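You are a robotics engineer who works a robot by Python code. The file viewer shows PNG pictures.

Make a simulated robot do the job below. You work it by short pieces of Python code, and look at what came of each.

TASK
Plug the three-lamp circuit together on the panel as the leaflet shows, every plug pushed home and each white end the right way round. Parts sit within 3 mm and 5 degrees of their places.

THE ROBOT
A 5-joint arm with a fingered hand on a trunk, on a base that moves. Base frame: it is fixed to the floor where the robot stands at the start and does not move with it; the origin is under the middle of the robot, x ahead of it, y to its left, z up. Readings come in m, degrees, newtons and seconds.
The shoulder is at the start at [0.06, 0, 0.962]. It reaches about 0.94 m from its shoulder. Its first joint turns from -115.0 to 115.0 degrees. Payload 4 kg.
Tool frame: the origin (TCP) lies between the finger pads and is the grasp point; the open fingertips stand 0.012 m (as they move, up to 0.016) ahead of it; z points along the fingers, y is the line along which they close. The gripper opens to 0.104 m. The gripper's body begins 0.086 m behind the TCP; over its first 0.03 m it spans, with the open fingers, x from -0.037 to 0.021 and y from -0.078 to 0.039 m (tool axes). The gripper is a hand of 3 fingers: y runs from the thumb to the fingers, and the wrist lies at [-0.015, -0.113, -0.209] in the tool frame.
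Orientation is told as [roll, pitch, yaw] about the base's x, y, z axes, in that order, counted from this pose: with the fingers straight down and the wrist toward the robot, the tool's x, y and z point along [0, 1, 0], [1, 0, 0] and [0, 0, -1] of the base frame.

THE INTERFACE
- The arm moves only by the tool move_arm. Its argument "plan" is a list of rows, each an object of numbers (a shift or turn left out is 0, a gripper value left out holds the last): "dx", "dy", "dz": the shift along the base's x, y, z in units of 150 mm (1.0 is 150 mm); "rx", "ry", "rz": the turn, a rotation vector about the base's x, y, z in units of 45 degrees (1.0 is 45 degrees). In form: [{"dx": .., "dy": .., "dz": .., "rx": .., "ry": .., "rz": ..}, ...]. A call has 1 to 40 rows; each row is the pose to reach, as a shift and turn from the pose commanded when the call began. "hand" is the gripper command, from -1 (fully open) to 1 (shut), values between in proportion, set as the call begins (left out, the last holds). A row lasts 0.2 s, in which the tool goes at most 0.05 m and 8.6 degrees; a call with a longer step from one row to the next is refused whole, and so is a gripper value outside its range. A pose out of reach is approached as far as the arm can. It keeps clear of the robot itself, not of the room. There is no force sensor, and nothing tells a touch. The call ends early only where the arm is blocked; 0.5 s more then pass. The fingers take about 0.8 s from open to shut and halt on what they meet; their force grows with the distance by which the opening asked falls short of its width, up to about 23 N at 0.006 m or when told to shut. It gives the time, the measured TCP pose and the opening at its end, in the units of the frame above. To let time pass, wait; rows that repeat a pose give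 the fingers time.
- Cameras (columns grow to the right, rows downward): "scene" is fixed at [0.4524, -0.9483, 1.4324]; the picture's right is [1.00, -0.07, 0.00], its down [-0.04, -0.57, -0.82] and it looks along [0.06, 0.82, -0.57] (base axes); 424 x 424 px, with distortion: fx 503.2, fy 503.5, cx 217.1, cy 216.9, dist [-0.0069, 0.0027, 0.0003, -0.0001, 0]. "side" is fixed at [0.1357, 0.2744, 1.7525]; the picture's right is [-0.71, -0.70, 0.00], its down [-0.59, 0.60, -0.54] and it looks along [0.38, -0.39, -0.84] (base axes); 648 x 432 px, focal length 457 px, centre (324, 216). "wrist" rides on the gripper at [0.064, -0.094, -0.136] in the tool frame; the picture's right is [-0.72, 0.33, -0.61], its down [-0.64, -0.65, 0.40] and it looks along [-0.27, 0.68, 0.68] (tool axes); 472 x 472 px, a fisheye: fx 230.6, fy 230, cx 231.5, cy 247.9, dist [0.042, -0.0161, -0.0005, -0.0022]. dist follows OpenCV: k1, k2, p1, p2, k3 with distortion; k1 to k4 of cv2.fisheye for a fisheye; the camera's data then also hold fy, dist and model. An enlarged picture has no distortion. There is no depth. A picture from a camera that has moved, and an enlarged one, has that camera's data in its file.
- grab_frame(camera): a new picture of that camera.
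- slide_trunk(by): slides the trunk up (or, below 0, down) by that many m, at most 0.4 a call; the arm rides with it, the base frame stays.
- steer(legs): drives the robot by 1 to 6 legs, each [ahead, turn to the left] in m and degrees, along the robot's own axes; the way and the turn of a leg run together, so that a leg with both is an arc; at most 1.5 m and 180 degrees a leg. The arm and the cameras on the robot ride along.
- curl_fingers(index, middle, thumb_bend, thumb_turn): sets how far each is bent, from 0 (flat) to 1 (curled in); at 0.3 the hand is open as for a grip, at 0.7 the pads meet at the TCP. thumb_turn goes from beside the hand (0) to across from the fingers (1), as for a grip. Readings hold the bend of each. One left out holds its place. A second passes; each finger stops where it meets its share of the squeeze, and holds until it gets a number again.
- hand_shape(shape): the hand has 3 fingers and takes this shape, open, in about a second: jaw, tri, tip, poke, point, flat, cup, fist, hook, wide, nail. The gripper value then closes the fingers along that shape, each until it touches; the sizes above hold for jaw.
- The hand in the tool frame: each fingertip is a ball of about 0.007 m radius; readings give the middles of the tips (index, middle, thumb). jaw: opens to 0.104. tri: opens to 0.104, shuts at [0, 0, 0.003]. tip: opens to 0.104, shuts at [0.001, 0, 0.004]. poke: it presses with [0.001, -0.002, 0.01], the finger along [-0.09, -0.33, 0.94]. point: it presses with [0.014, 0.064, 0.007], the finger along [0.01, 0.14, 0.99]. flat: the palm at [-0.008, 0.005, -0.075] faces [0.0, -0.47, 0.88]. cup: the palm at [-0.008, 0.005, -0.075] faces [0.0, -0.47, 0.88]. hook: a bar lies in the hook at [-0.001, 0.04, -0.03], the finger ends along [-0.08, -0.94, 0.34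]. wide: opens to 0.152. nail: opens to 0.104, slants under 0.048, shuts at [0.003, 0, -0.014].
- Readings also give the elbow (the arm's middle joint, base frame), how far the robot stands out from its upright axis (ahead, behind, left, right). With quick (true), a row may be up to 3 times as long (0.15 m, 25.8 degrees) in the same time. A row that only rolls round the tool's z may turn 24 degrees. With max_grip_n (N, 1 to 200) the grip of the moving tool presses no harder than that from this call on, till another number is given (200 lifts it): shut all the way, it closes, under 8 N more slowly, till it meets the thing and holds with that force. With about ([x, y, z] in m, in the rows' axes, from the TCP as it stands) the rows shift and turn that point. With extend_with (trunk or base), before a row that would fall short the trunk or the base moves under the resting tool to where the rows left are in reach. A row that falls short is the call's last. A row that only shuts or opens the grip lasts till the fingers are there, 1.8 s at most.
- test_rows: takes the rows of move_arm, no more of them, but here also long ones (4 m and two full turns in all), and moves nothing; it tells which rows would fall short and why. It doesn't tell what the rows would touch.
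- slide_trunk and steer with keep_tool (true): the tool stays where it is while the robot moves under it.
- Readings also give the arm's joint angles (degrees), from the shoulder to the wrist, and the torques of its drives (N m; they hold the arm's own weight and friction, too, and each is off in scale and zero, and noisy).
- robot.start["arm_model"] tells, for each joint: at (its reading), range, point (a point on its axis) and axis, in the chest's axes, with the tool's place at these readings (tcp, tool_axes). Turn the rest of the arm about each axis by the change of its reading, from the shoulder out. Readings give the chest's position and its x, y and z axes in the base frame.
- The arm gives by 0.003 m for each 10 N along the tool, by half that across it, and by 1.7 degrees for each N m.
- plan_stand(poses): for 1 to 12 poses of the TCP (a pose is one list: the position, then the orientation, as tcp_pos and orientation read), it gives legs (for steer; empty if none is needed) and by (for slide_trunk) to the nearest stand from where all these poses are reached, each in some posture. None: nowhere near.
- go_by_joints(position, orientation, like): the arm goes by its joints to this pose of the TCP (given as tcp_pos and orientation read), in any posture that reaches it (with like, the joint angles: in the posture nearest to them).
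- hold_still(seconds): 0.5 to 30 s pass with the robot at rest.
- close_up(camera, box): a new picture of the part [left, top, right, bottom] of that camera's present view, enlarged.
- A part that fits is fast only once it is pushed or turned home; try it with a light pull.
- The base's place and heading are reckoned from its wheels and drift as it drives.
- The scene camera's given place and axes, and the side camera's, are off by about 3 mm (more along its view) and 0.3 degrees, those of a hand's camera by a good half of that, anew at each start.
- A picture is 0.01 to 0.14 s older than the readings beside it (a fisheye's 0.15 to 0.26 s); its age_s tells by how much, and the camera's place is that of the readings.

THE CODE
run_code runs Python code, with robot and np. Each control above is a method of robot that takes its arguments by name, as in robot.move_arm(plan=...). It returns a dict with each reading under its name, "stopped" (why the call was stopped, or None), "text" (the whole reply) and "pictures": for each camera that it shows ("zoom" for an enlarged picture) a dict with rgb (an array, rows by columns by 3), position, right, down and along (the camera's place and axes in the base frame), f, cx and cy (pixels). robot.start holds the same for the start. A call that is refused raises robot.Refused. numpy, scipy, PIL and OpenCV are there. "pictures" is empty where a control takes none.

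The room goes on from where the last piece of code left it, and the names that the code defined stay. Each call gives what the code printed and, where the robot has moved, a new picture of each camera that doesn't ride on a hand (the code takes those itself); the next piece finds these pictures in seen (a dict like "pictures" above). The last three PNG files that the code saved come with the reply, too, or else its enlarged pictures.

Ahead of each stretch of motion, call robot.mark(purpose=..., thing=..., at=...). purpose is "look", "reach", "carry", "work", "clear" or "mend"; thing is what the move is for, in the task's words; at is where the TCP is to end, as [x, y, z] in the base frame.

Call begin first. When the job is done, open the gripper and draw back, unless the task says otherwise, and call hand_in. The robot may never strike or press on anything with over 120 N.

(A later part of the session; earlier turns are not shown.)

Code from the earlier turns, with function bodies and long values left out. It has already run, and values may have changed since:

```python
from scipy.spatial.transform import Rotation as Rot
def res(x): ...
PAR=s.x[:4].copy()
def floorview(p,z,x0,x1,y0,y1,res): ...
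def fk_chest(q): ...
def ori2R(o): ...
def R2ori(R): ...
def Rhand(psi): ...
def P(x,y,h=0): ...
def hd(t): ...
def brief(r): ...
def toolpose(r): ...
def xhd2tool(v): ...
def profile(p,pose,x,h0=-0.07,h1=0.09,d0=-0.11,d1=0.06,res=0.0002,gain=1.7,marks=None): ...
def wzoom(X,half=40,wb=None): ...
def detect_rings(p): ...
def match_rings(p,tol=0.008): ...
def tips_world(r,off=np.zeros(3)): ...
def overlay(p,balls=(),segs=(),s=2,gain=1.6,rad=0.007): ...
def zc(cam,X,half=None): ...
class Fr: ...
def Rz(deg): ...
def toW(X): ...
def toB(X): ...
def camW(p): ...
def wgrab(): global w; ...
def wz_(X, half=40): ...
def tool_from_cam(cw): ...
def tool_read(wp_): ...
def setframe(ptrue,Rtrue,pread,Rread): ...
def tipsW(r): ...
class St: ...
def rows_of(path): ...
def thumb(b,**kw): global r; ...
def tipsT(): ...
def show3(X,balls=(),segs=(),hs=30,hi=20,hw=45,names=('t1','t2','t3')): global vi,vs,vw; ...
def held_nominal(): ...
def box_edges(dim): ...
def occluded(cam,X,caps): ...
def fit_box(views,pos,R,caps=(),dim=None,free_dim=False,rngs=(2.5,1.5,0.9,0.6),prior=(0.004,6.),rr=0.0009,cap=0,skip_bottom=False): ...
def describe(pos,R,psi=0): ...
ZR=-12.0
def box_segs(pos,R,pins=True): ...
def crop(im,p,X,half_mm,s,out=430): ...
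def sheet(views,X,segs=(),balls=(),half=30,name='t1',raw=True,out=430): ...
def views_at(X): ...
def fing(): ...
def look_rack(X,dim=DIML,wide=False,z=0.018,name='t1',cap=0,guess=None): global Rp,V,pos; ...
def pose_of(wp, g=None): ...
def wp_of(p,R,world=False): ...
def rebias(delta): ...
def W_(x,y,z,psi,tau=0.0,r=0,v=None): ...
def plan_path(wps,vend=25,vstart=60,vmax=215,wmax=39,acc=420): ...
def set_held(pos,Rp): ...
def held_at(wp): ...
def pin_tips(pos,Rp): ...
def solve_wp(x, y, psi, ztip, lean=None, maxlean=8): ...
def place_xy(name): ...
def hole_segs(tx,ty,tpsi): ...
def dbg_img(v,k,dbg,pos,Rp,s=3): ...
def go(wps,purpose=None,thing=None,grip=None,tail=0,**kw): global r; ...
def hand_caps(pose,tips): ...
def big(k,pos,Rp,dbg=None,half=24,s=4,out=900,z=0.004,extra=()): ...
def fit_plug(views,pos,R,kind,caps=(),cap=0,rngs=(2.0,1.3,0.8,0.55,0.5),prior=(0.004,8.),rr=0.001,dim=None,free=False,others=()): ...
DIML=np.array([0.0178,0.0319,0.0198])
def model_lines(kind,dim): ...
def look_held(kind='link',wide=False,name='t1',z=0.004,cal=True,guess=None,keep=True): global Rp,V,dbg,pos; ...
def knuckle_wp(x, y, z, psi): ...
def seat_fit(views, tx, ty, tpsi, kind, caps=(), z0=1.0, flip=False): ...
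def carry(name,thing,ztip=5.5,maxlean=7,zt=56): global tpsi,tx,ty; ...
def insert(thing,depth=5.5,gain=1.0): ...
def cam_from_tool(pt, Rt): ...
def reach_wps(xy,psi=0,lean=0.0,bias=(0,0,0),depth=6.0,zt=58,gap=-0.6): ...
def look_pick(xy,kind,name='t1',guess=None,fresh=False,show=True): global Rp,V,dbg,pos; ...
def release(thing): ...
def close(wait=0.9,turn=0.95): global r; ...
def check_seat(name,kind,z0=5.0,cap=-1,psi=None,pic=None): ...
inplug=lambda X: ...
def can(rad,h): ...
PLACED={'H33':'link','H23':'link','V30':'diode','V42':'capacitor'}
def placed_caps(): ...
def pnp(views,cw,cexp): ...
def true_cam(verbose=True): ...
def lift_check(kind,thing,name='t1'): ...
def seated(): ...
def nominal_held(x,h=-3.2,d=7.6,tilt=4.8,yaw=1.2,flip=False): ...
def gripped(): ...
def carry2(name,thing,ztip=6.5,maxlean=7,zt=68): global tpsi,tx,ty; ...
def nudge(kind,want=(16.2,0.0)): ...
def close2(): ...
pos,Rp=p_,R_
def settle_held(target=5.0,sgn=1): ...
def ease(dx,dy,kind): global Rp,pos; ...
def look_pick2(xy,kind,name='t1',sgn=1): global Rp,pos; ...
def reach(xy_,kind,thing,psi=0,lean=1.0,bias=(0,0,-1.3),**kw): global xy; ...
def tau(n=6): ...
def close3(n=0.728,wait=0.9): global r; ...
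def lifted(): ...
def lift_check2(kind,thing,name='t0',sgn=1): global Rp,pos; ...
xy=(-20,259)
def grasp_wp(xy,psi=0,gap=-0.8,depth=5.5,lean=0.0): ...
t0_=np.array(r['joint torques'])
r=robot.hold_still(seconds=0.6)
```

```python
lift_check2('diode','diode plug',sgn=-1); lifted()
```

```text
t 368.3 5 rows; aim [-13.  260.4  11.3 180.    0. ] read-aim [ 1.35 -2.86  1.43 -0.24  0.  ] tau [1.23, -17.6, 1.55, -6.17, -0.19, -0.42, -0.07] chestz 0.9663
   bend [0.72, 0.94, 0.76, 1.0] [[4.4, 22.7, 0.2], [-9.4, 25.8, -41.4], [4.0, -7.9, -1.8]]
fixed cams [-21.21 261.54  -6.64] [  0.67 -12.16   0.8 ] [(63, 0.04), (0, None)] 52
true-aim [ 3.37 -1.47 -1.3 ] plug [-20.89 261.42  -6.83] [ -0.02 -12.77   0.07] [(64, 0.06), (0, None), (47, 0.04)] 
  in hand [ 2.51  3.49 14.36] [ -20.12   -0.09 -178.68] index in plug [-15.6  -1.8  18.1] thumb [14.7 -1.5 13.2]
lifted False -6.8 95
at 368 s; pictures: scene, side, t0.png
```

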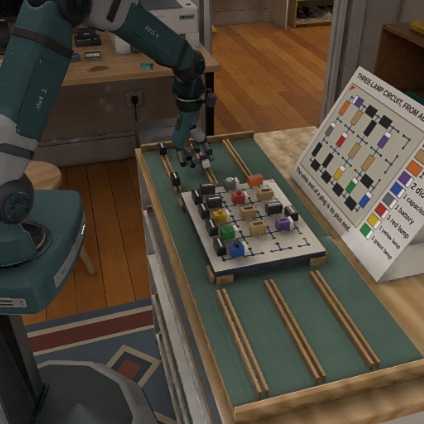

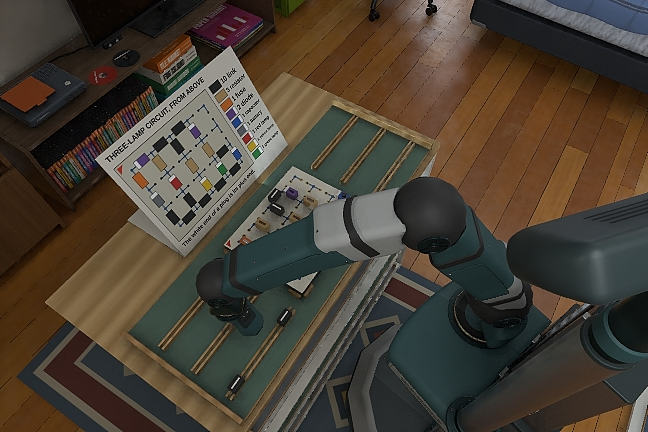

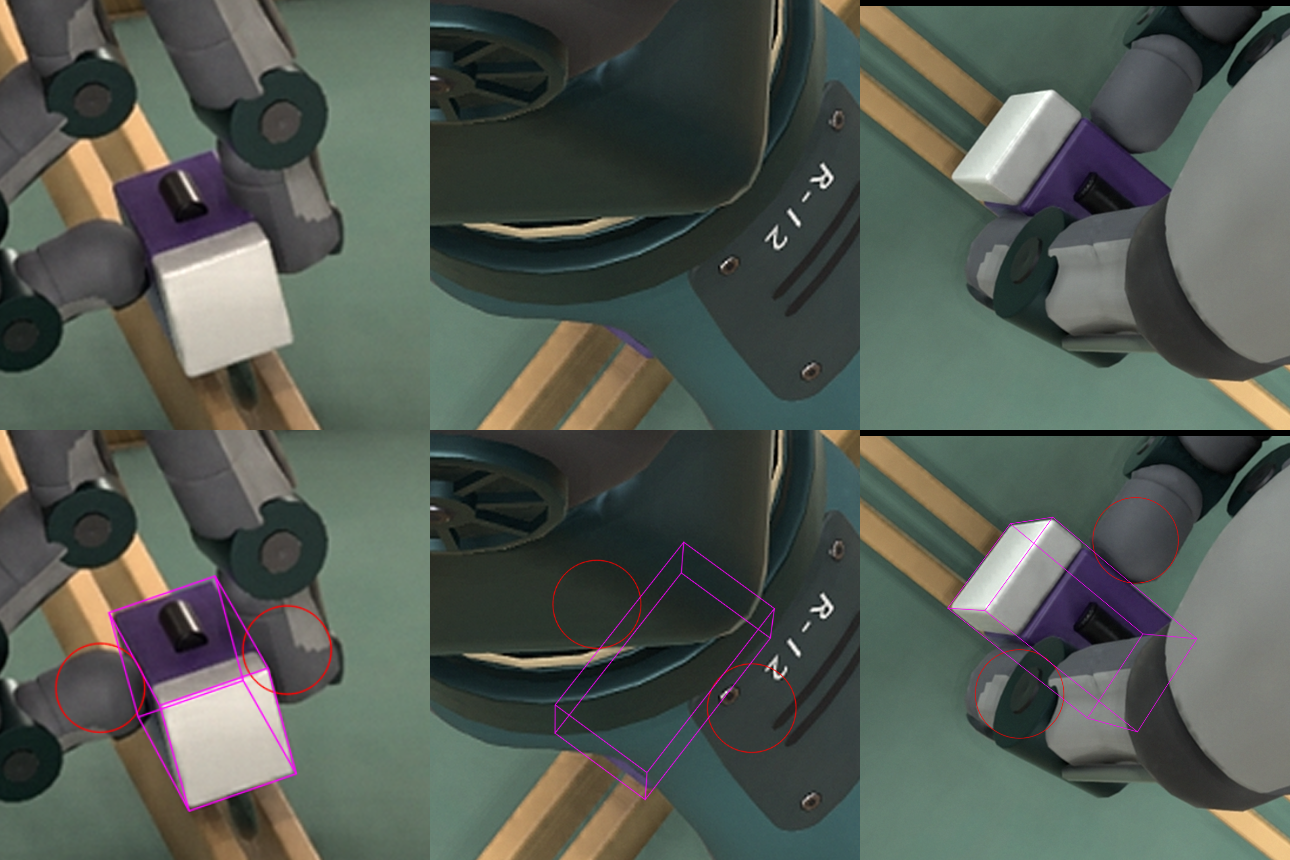

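```python
p0_,R0_=pos.copy(),Rp.copy(); w0=St.wp.copy()
go([W_(*(St.wp+[-1.5,0,10,0,0]),v=25)],vstart=10,vend=15,tail=2); fing()
St.pb=np.array([2.6,-1.8,-1.3])
look_pick(xy,'diode',name='t0',guess=(p0_+Rz(PAR[3])@[-0.0015,0,0.0095],R0_),fresh=False)
```

```text
t 369.4 5 rows; aim [-14.5 260.4  21.3 180.    0. ] read-aim [ 1.46 -0.8   1.75 -0.04 -0.08] tau [1.68, -16.78, 1.6, -6.49, -0.21, -0.1, -0.13] chestz 0.9663
   bend [0.72, 0.94, 0.75, 1.0] [[4.4, 22.7, 0.2], [-9.4, 25.8, -41.4], [5.3, -7.2, -1.9]]
true-aim [ 3.82 -0.16 -1.3 ] plug [-21.82 262.6    3.87] [  0.42 -13.92  -0.27] [(63, 0.05), (0, None), (44, 0.04)] 
  in hand [ 2.64  3.38 13.66] [ 21.91   0.77 178.5 ] index in plug [-15.5  -1.7  17.7] thumb [14.  -2.5 12.6]
at 369 s; pictures: scene, side, t0.png
```

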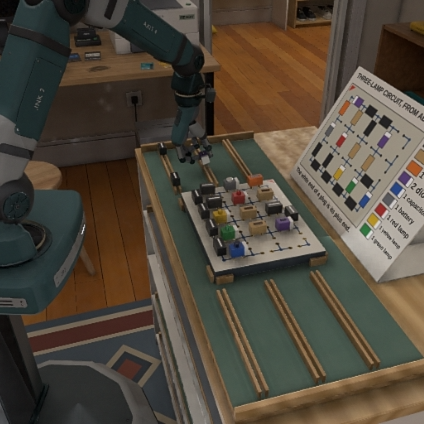

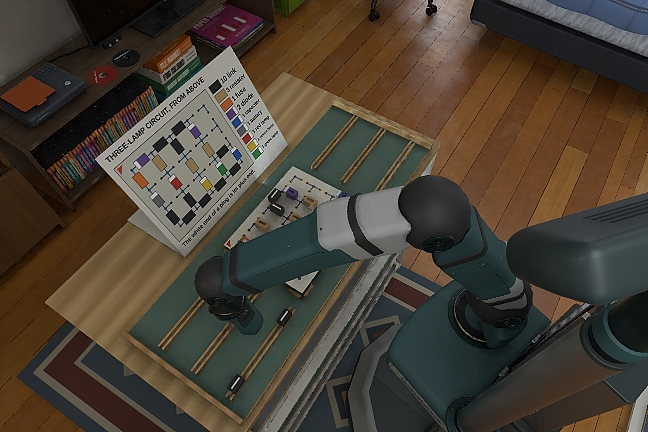

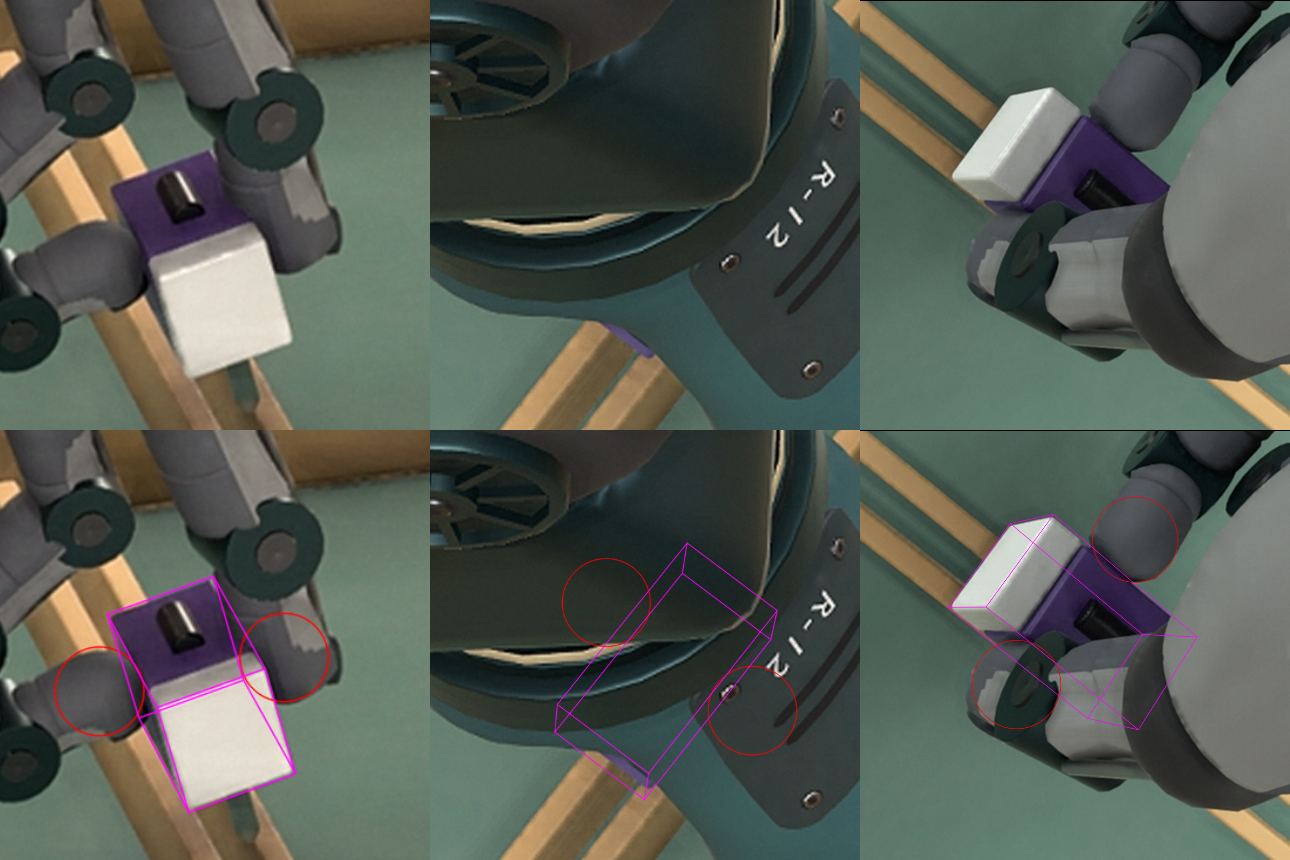

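```python
St.cap=1; Rp=Rp@Rz(180); set_held(pos,Rp)
BIAS=np.array([1.8,-1.6,-1.0,-0.3,0.0]); wp=solve_wp(*place_xy('H00'),7.5,maxlean=16); print(wp,describe(*held_at(wp),0))
carry('H00','diode plug',zt=78,ztip=8,maxlean=16); look_held('diode',wide=True)
```

```text
[ 70.9315  87.08    33.6206  -0.0025 -13.8977] (array([85.5507, 85.1927, 20.4963]), array([1.3531, 0.2232, 0.0058]))
t 375.9 32 rows; aim [ 69.1  88.7  35.1   0.3 -13.9] read-aim [-1.28 -1.81 -0.52  0.1  -0.  ] tau [1.37, -18.19, 1.64, -6.65, -0.2, -0.56, -0.13] chestz 0.9663
   bend [0.72, 0.94, 0.75, 1.0] [[4.4, 22.7, 0.2], [-9.4, 25.8, -41.4], [5.3, -7.2, -1.9]]
rings 20 of 21 e 0.14 true-aim [-0.43 -1.55 -1.16 -0.08  0.09]
plug [83.32 85.08 20.53] [-1.23  0.01  0.05] [(62, 0.07), (58, 0.1), (44, 0.06)] score 123 
  in hand [ 2.42  3.32 13.93] [-3.02 13.7  -0.02] tips-holes [[-2.19, -0.7, 7.33], [-2.18, -0.7, 7.74]]
at 376 s; pictures: scene, side, t1.png
```

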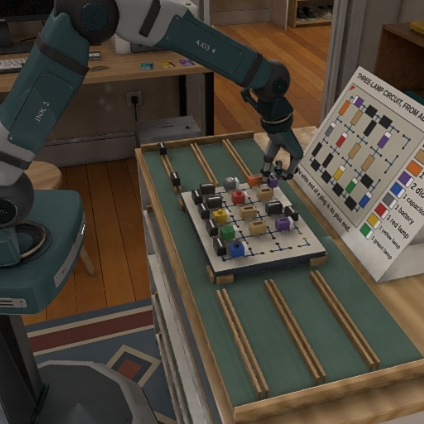

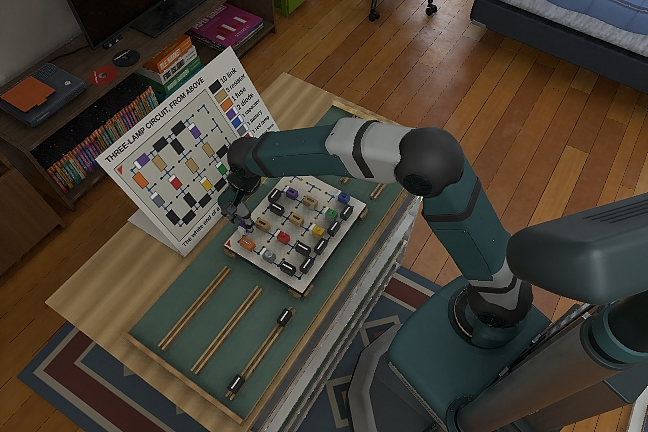

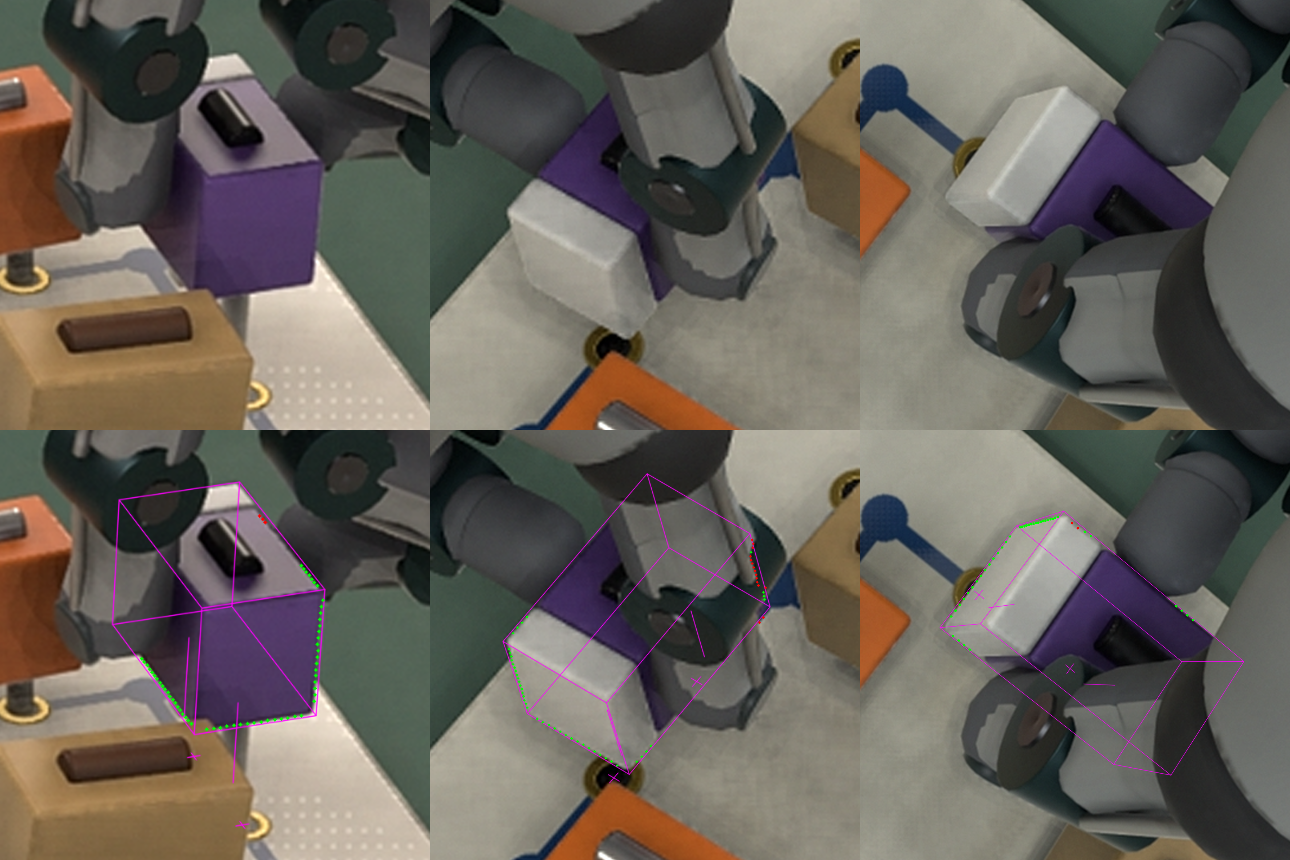

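```python
insert2('diode plug',depth=9.0); look_held('diode',wide=True,name='t2'); seated()
```

```text
t 377.8 9 rows; aim [ 71.3  89.1  17.8   0.2 -13.9] read-aim [-0.87 -1.53  2.7   0.15 -0.1 ] tau [1.84, -16.45, 1.6, -5.15, -0.16, -0.73, -0.1] chestz 0.9664
   bend [0.72, 0.94, 0.75, 1.0] [[4.4, 22.7, 0.2], [-9.4, 25.8, -41.4], [5.1, -8.4, -2.1]]
rings 18 of 21 e 0.23 true-aim [ 0.53 -1.56  0.69 -0.   -0.09]
plug [85.92 85.47  5.49] [-1.24  1.27 -0.38] [(45, 0.05), (46, 0.05), (45, 0.04)] score 111 
  in hand [ 2.45  2.85 13.4 ] [-3.13 15.12 -0.49] tips-holes [[0.19, -0.31, -7.71], [0.07, -0.31, -7.3]]
pins in: True
at 378 s; pictures: scene, side, t2.png
```

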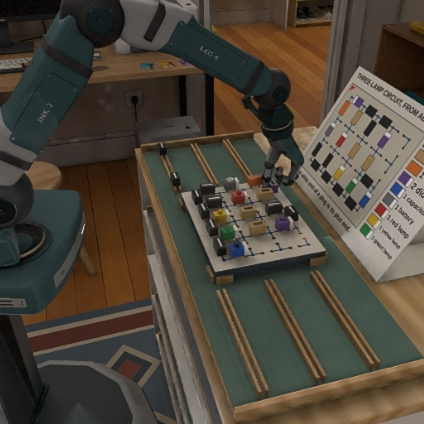

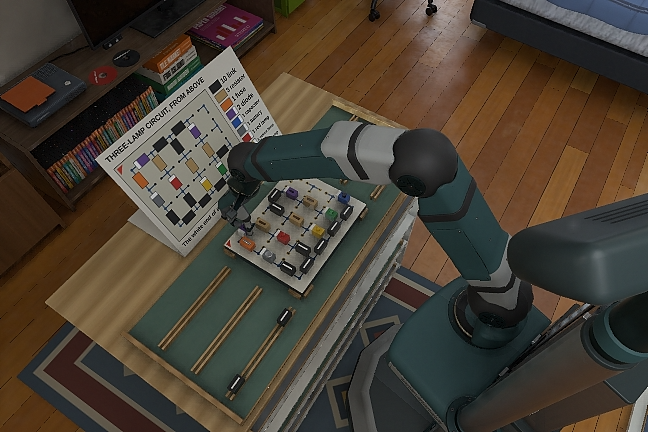

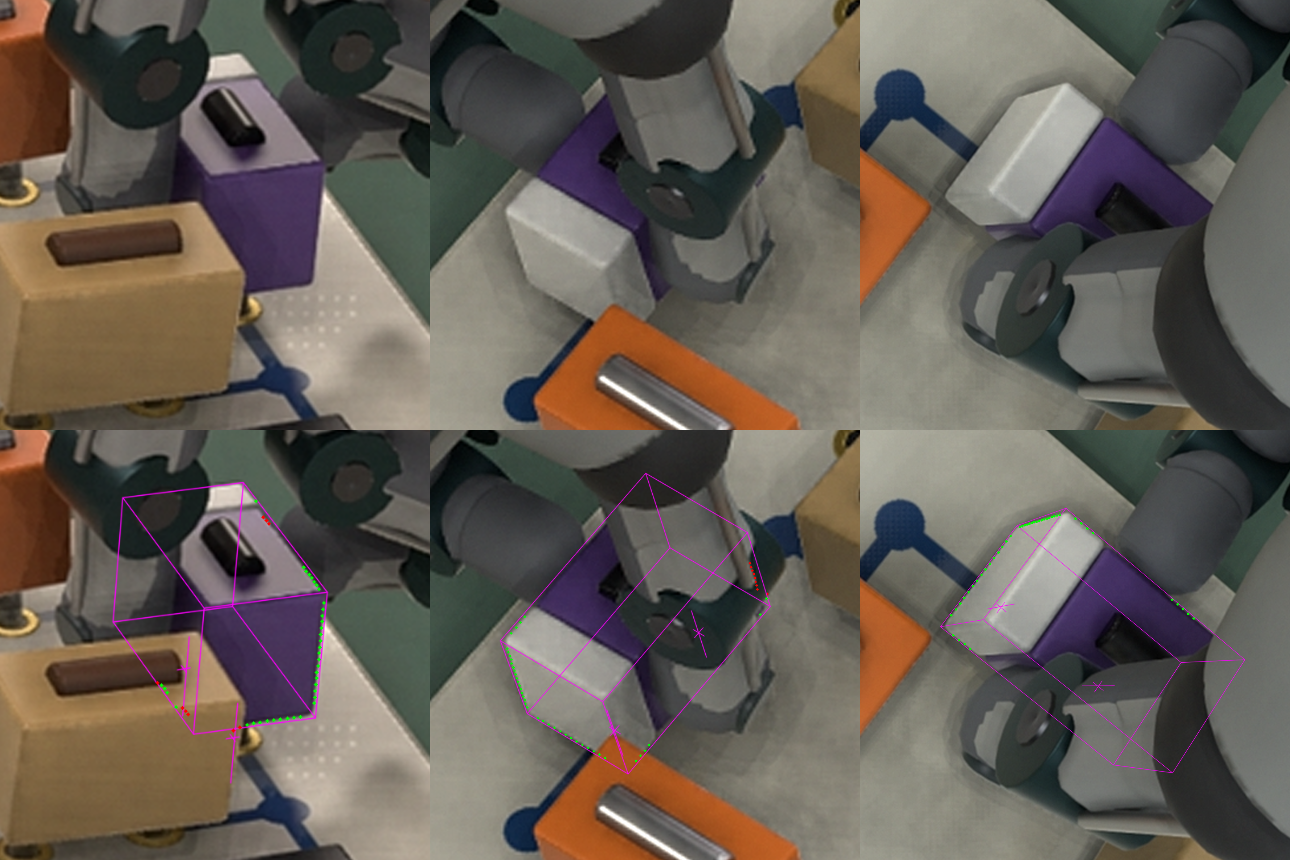

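```python
PLACED['H00']='diode'; St.cap=-1; release('diode plug'); fing()
a0=St.wp.copy()
go([W_(*(a0+[3,0,3,0,0]),r=2),W_(a0[0]+6,a0[1],60,a0[3],a0[4],r=20),W_(50,125,90,0,-4)],purpose='clear',thing='diode plug',vstart=30,vend=40)
r=robot.hand_shape(shape='nail'); fing()
xy=(-110,205); top=np.array([-114.,205.5,58,0,0])
path=plan_path([W_(-100,200,85,0,0,r=25),W_(*top)],vstart=40,vend=20); p,R=pose_of(path[-1])
robot.mark(purpose='reach',thing='link plug',at=[float(round(v,4)) for v in pose_of(np.array([-117.,205,-4,0,0]))[0]])
r=robot.move_arm(plan=rows_of(path),hand=1,max_grip_n=8); St.p,St.R,St.wp=p,R,path[-1].copy(); print(r['clock'],r['stopped'],r['grip_width']); fing()
```

```text
t 379.0 thumb 0.3 index [ 4.4 22.7  0.2] thumb [  5.9 -49.2 -35.9] w 0.0653 read-aim [ 0.74 -2.59  1.21  0.15 -0.  ]
   bend [0.72, 0.94, 0.3, 0.94] [[4.4, 22.7, 0.2], [-9.4, 25.8, -41.4], [5.9, -49.2, -35.9]]
t 380.7 6 rows; aim [ 50. 125.  90.   0.  -4.] read-aim [ 2.5  -1.69  1.19  0.24  0.03] tau [1.1, -19.62, 1.67, -7.0, -0.2, -0.23, -0.04] chestz 0.9663
   bend [0.33, 0.93, 0.34, 0.98] [[-0.6, 42.2, 36.3], [-8.5, 25.2, -40.0], [0.1, -49.2, -35.8]]
383.5 None 0.0432
   bend [0.65, 0.93, 0.39, 1.0] [[2.5, 29.7, 4.3], [-8.5, 25.2, -40.0], [0.9, -17.3, -29.8]]
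at 384 s; pictures: scene, side
```

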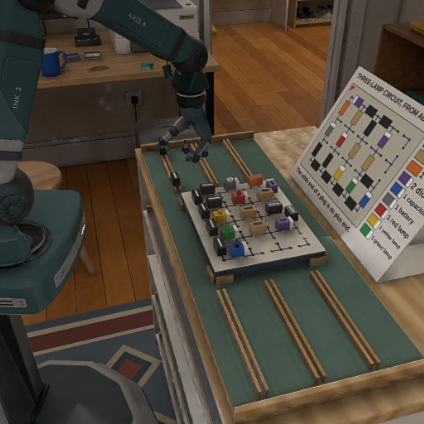

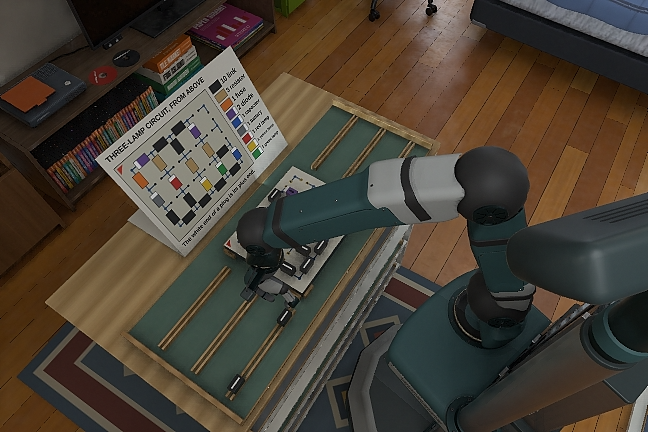

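```python
r=robot.move_arm(plan=[{}],hand=1); print(r['clock'],r['grip_width']); fing()
```

```text
385.6 0.0
   bend [0.76, 0.93, 0.5, 1.0] [[3.8, 11.8, -8.4], [-8.5, 25.2, -40.0], [3.1, 3.0, -16.8]]
at 386 s; pictures: scene, side
```

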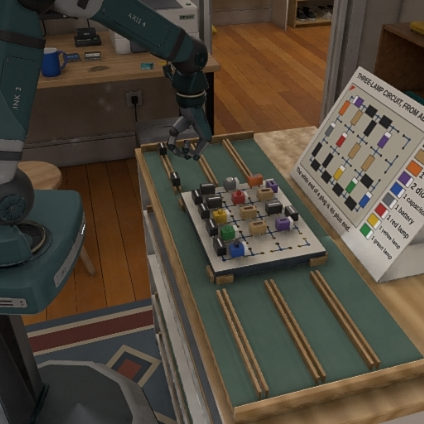

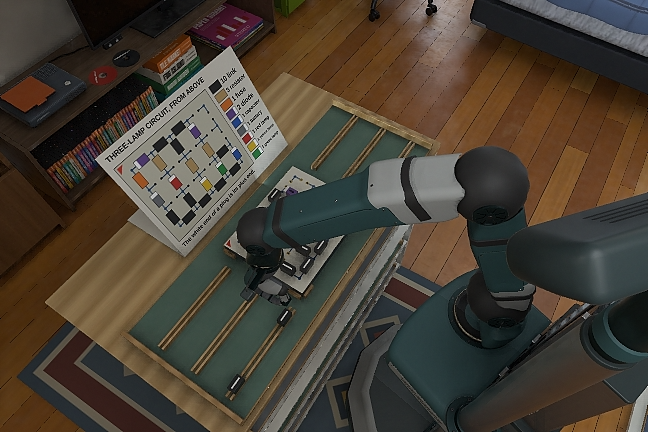

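```python
thumb(0.3,thumb_turn=0.965); fing()
```

```text
t 386.9 thumb 0.3 index [  5.1   9.8 -11.7] thumb [  5.6 -15.2 -15.4] w 0.0098 read-aim [-0.31 -1.95  1.53  0.2  -0.22]
   bend [0.78, 0.94, 0.53, 1.0] [[5.1, 9.8, -11.7], [-9.1, 25.9, -42.2], [5.6, -15.2, -15.4]]
at 387 s; pictures: scene, side
```

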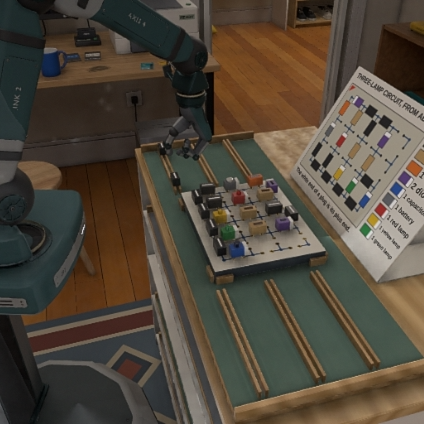

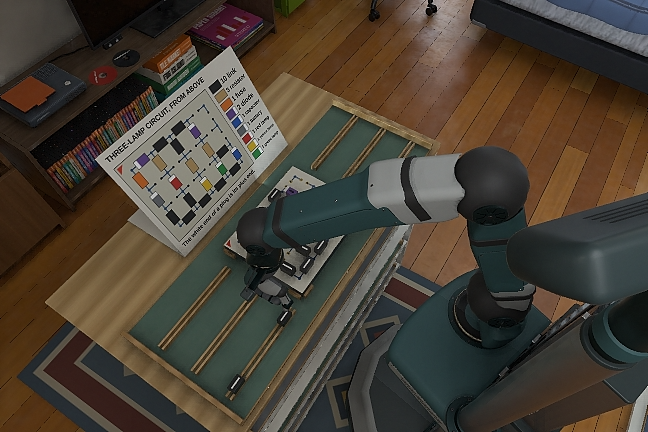

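```python
bias=np.array([1.7,-0.6,-1.3]); gw=grasp_wp(xy,0,gap=-0.6,depth=5.8)-np.r_[bias,0,0]; St.pb=bias.copy(); print(gw)
go([W_(gw[0]+4,gw[1],30,0,0,r=10,v=60),W_(gw[0]+4,gw[1],gw[2],0,0,r=3,v=60),W_(*gw,v=15)],grip=200,vstart=20,vend=10,tail=2); fing()
look_pick2(xy,'link')
```

```text
[-113.2865  205.6      -5.6578    0.        0.    ]
t 388.8 9 rows; aim [-113.3  205.6   -5.7    0.     0. ] read-aim [ 1.78 -0.41  1.79  0.2  -0.22] tau [1.21, -14.94, 1.6, -5.72, -0.22, -0.28, -0.05] chestz 0.9663
   bend [0.78, 0.94, 0.33, 0.95] [[5.1, 9.8, -11.7], [-9.1, 25.9, -42.2], [4.8, -49.0, -34.5]]
fixed cams [-110.14  205.1   -12.13] [-0.06  0.13  0.27] [(170, 0.05), (90, 0.03)] 222
true-aim [ 2.15 -1.47 -1.29] plug [-110.14  205.09  -12.14] [-0.19  0.11  0.14] [(172, 0.04), (93, 0.04), (119, 0.03)] 
  in hand [ 5.96 -6.7   2.69] [-0.15  0.02  0.26] index in plug [16.5 -1.  14.3] thumb [-42.4  -1.1  37.1]
at 389 s; pictures: scene, side, t1.png
```

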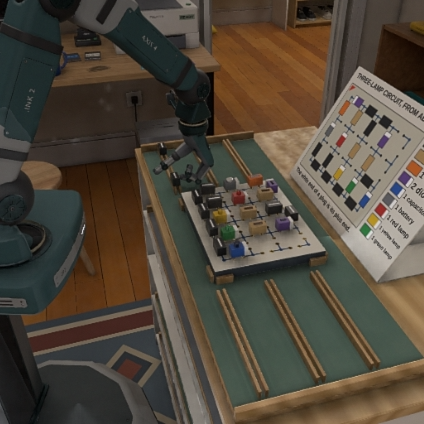

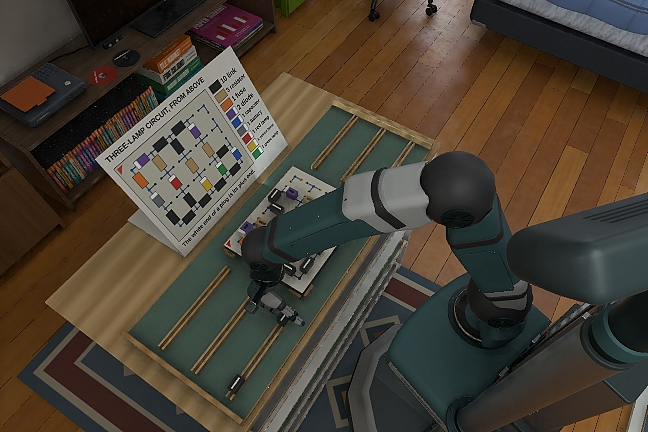

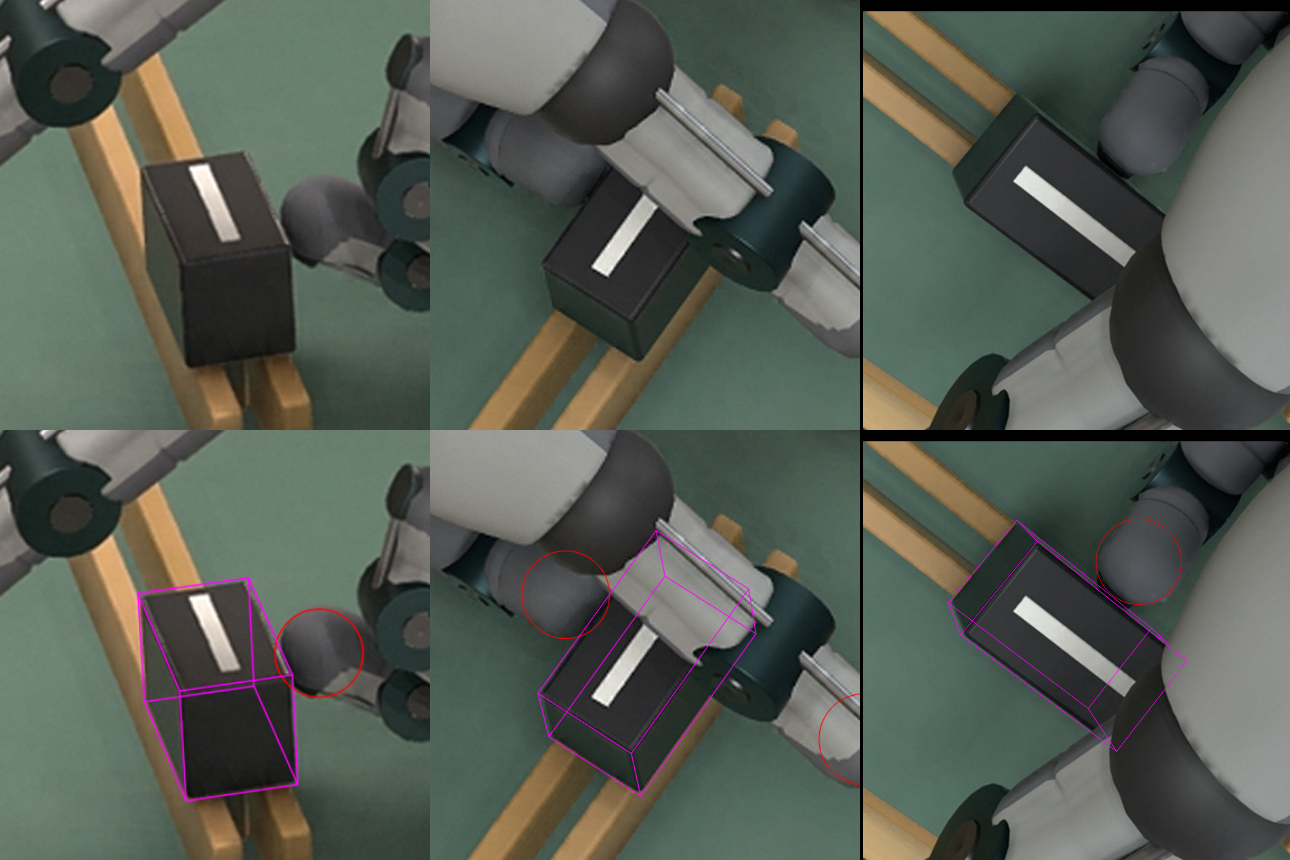

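```python
def close4(n,kind,thing):
    i0=hd(r['fingertips'])[0]*1000; t0_=np.array(r['joint torques'])
    thumb(n,thumb_turn=0.965); fing(); dt=np.array(r['joint torques'])-t0_; di=hd(r['fingertips'])[0]*1000-i0; print(dt.round(2),di.round(1))
    if dt[5]<-0.3 or di[1]>0.8:
        lift_check2(kind,thing); return True
    look_pick2(xy,kind); return False
close4(0.714,'link','link plug')
```

```text
t 390.1 thumb 0.714 index [  5.1   9.8 -11.7] thumb [  1.8 -25.2 -10.4] w 0.0208 read-aim [ 1.36 -1.44  2.59  0.2  -0.22]
   bend [0.77, 0.94, 0.34, 1.0] [[5.1, 9.8, -11.7], [-9.1, 25.9, -42.2], [1.8, -25.2, -10.4]]
[ 0.65  0.66 -0.13  0.24  0.02 -0.3   0.01] [0. 0. 0.]
fixed cams [-109.68  205.07  -12.1 ] [0.11 0.15 1.05] [(94, 0.09), (75, 0.03)] 141
true-aim [ 1.98 -1.3  -1.29] plug [-109.68  205.03  -12.15] [-0.16  0.15  0.87] [(93, 0.1), (73, 0.04), (84, 0.04)] 
  in hand [ 5.73 -6.07  2.7 ] [-0.12  0.06  0.99] index in plug [15.8 -0.9 14.4] thumb [-19.3  -3.6  13. ]
at 390 s; pictures: scene, side, t1.png
```

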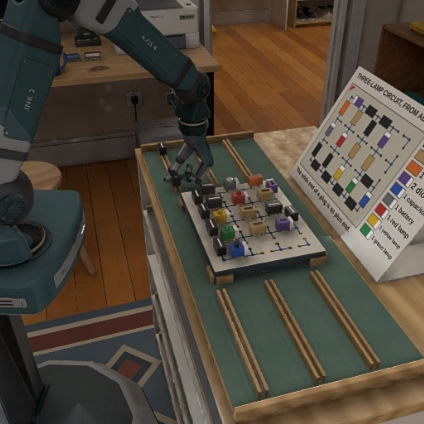

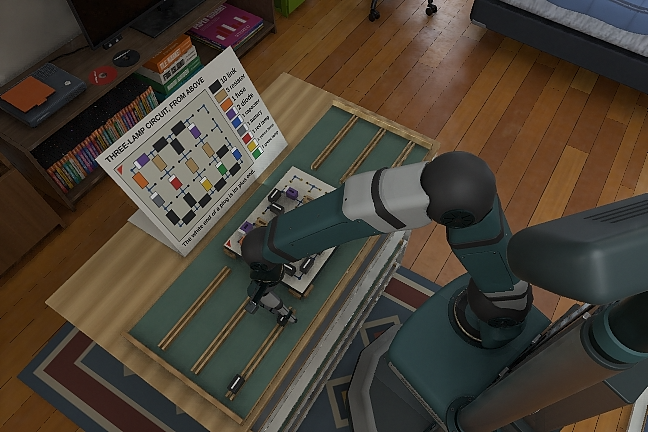

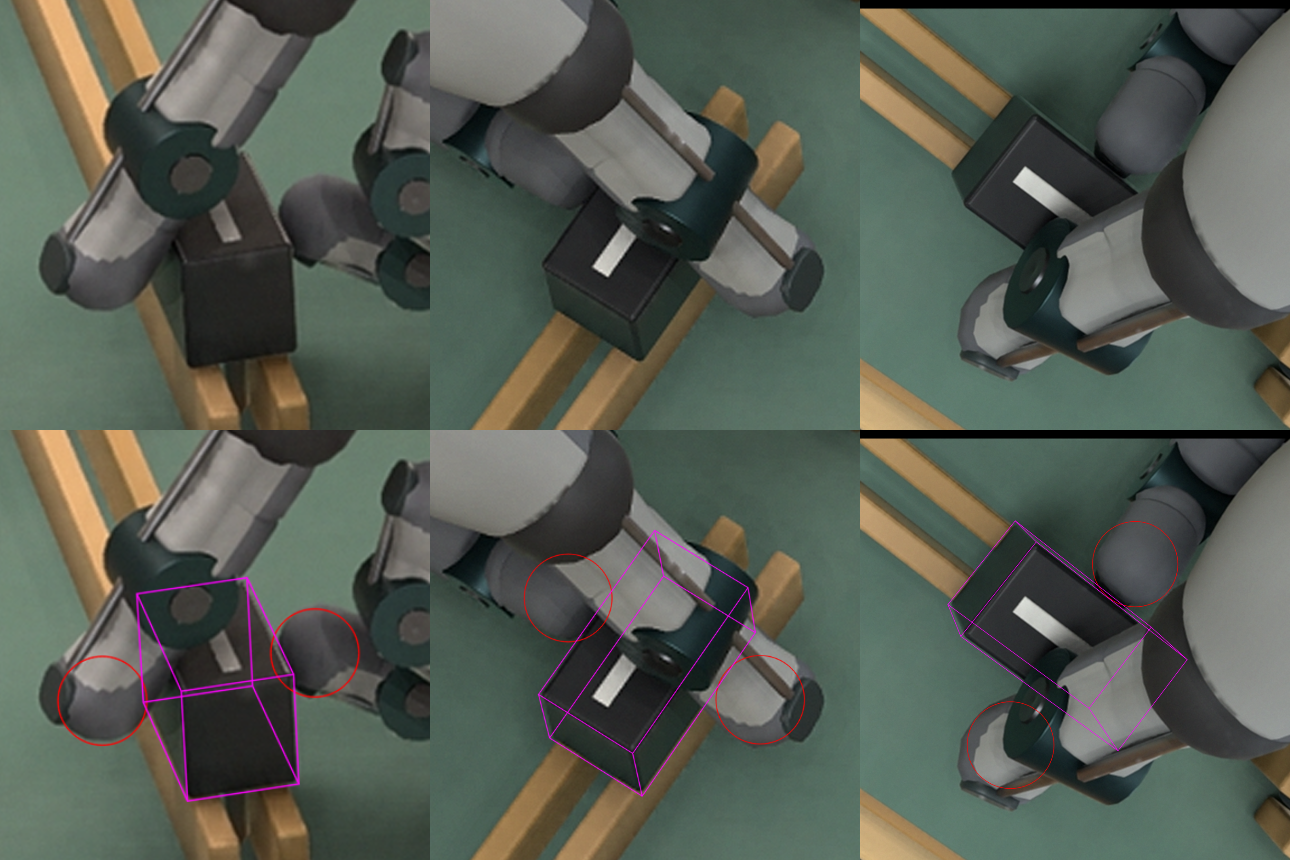

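```python
close4(0.728,'link','link plug')
```

```text
t 391.4 thumb 0.728 index [ 3.5 12.4 -8.1] thumb [  5.1 -20.9  -9.1] w 0.0184 read-aim [ 0.11 -0.56  4.49  0.2  -0.22]
   bend [0.76, 0.94, 0.68, 0.99] [[3.5, 12.4, -8.1], [-9.1, 25.9, -42.2], [5.1, -20.9, -9.1]]
[ 2.11  2.95  0.05  1.83  0.   -0.38 -0.1 ] [-1.6  2.6  3.6]
t 392.5 5 rows; aim [-113.3  205.6    6.3    0.     0. ] read-aim [-0.37  0.11 -1.8   0.5  -0.13] tau [3.61, -18.62, 1.69, -7.44, -0.2, 0.02, -0.1] chestz 0.9654
   bend [0.74, 0.94, 0.7, 0.99] [[3.1, 14.8, -2.5], [-9.1, 25.9, -42.2], [5.1, -17.3, -5.0]]
fixed cams [-110.62  206.31   -2.63] [-0.35 12.08 -0.99] [(33, 0.3), (78, 0.07)] 80
true-aim [-0.49  0.86 -1.29] plug [-110.3   206.1    -3.39] [-0.45 11.2  -0.76] [(51, 0.15), (75, 0.09), (71, 0.05)] 
  in hand [ 4.65 -4.21  5.94] [-0.42 11.11 -0.64] index in plug [17.  -1.4 11.9] thumb [-14.9   0.2   8.2]
at 392 s; pictures: scene, side, t0.png
```

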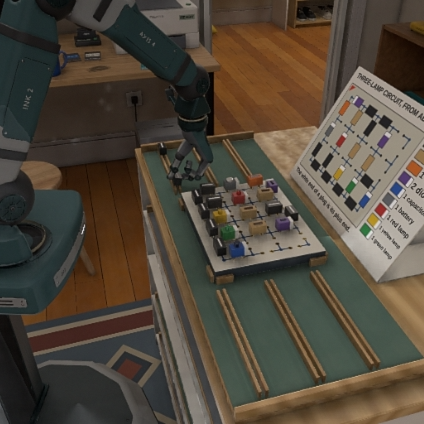

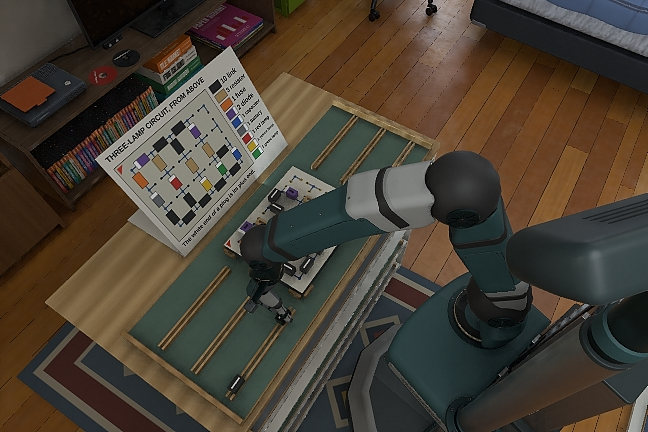

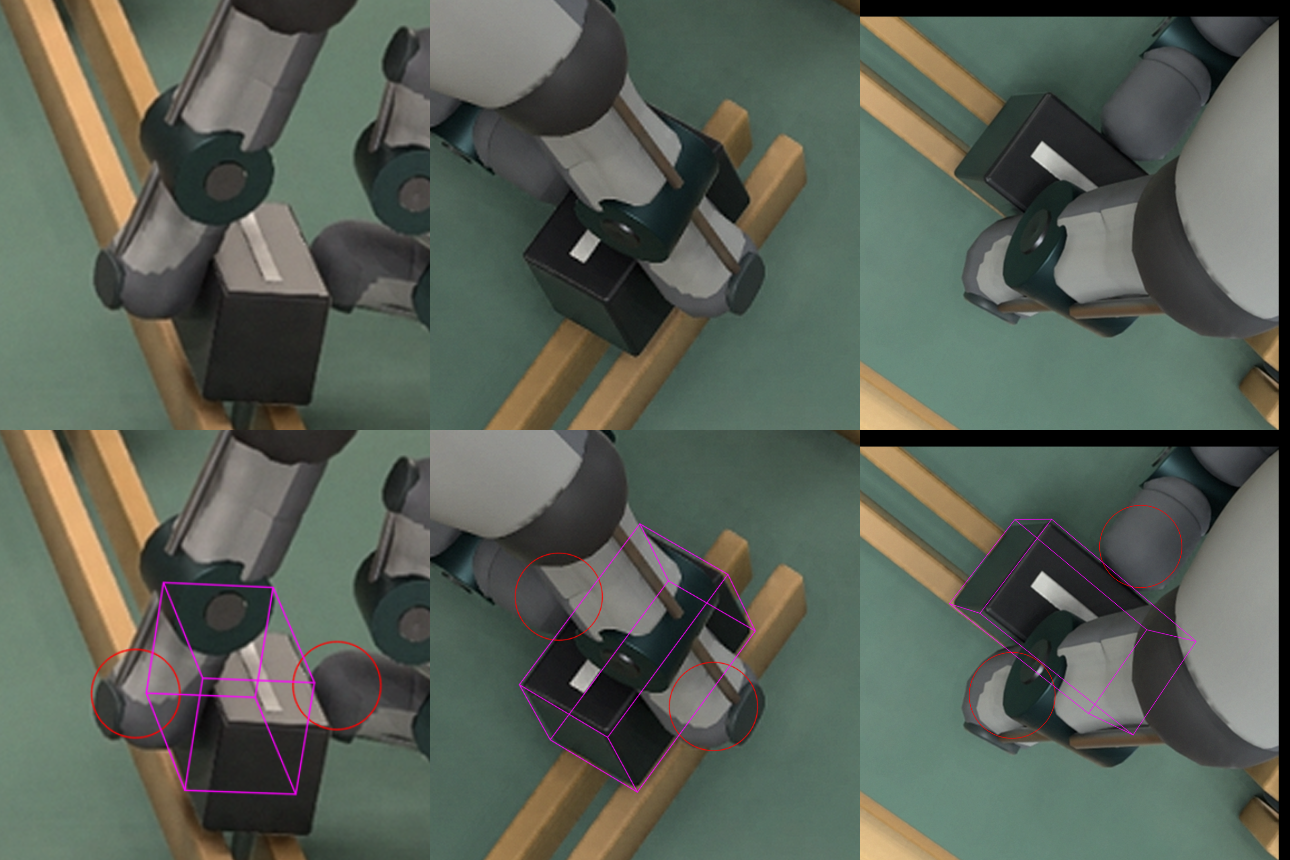

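```python
X=P(-0.110,0.205,ZR/1000); Vv=[zc('scene',X+[0,0,0.016],32),zc('side',X+[0,0,0.016],22)]
p,R=pose_of(St.wp+np.r_[0.3,0,-4,-0.12,0.1]); caps=hand_caps((toW(p),Rz(Fr.yaw)@R),r['fingertips']); res_=[]
for dz in (1.5,3,4.5,6):
  for dx in (0,1.5,3):
    for tl in (8,11,14):
        R1=Rz(PAR[3])@Rot.from_euler('y',tl,degrees=True).as_matrix(); p1=P((-110+dx)/1000,0.205,(ZR+dz)/1000)
        o=fit_plug(Vv,p1,R1,'link',caps,dim=DIML,prior=(0.002,4),rngs=(1.3,0.8,0.55)); res_.append(o)
res_.sort(key=lambda o:-o[4][4])
for o in res_[:3]: print(*[a_.round(2) for a_ in describe(o[0],o[1])],o[3],round(o[4][4]))
pos,Rp=res_[0][:2]; print(pin_tips(pos,Rp).round(2))
sheet(Vv,pos+[0,0,0.010],box_segs(pos,Rp),[],half=34,name='t1')
```

```text
[-108.52  204.31  -10.61] [-0.31 13.07 -0.53] [(105, 0.12), (68, 0.03)] 130
[-108.51  204.31  -10.63] [-0.32 13.02 -0.54] [(105, 0.13), (68, 0.02)] 130
[-108.51  204.31  -10.62] [-0.31 13.01 -0.55] [(105, 0.15), (68, 0.02)] 130
[[-111.37  213.75  -23.34]
 [-111.54  194.75  -23.22]]
at 392 s; pictures: t1.png
```

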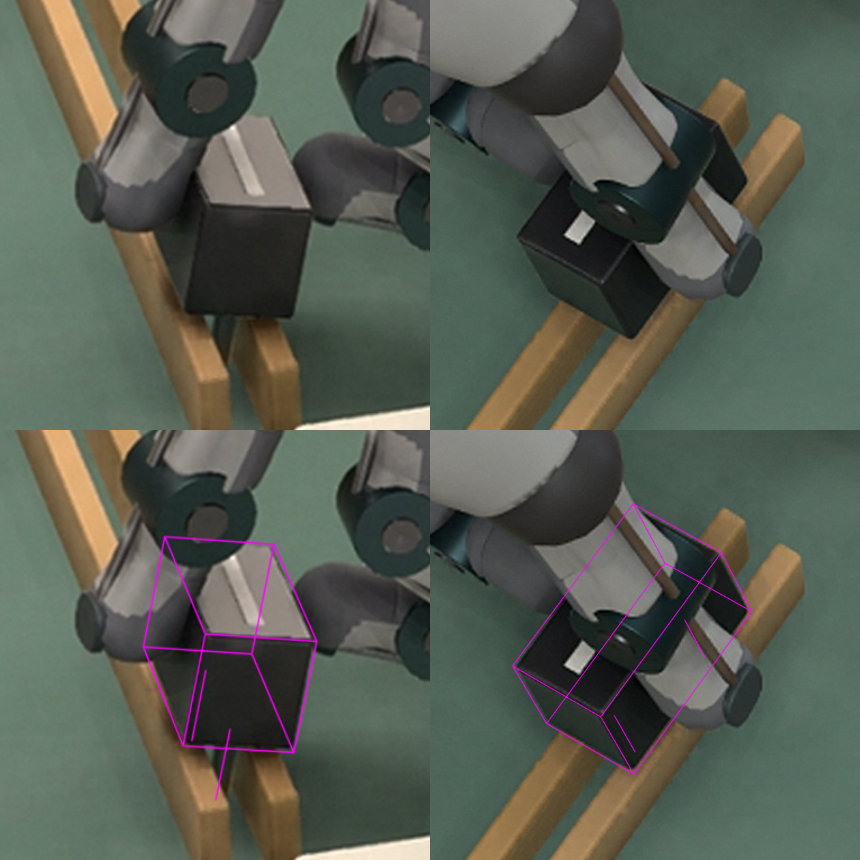

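```python
robot.mark(purpose='mend',thing='link plug',at=[float(v) for v in np.array(r['tcp_pos'])-[0,0,0.006]]); thumb(0.3,thumb_turn=0.965); fing(); print(r['joint torques'])
St.pb=np.array([2.0,-1.2,-1.3]); look_pick2(xy,'link')
```

```text
t 393.5 thumb 0.3 index [ 3.1 14.8 -2.5] thumb [  6.1 -49.7 -34.1] w 0.0565 read-aim [ 1.55 -0.99  2.11  0.36 -0.  ]
   bend [0.74, 0.94, 0.3, 0.94] [[3.1, 14.8, -2.5], [-9.1, 25.9, -42.2], [6.1, -49.7, -34.1]]
[1.43, -14.78, 1.86, -5.72, -0.17, -0.21, -0.11]
fixed cams [-109.36  204.14  -12.13] [ 0.07  0.08 -0.29] [(176, 0.05), (103, 0.03)] 233
true-aim [ 2.47 -1.03 -1.28] plug [-109.34  204.1   -12.21] [ 0.    0.14 -0.39] [(176, 0.1), (101, 0.04), (131, 0.04)] 
  in hand [ 4.55 -6.2  14.77] [ 0.05  0.05 -0.27] index in plug [21.  -1.3 17.3] thumb [-43.6   1.4  48.8]
at 394 s; pictures: scene, side, t1.png
```

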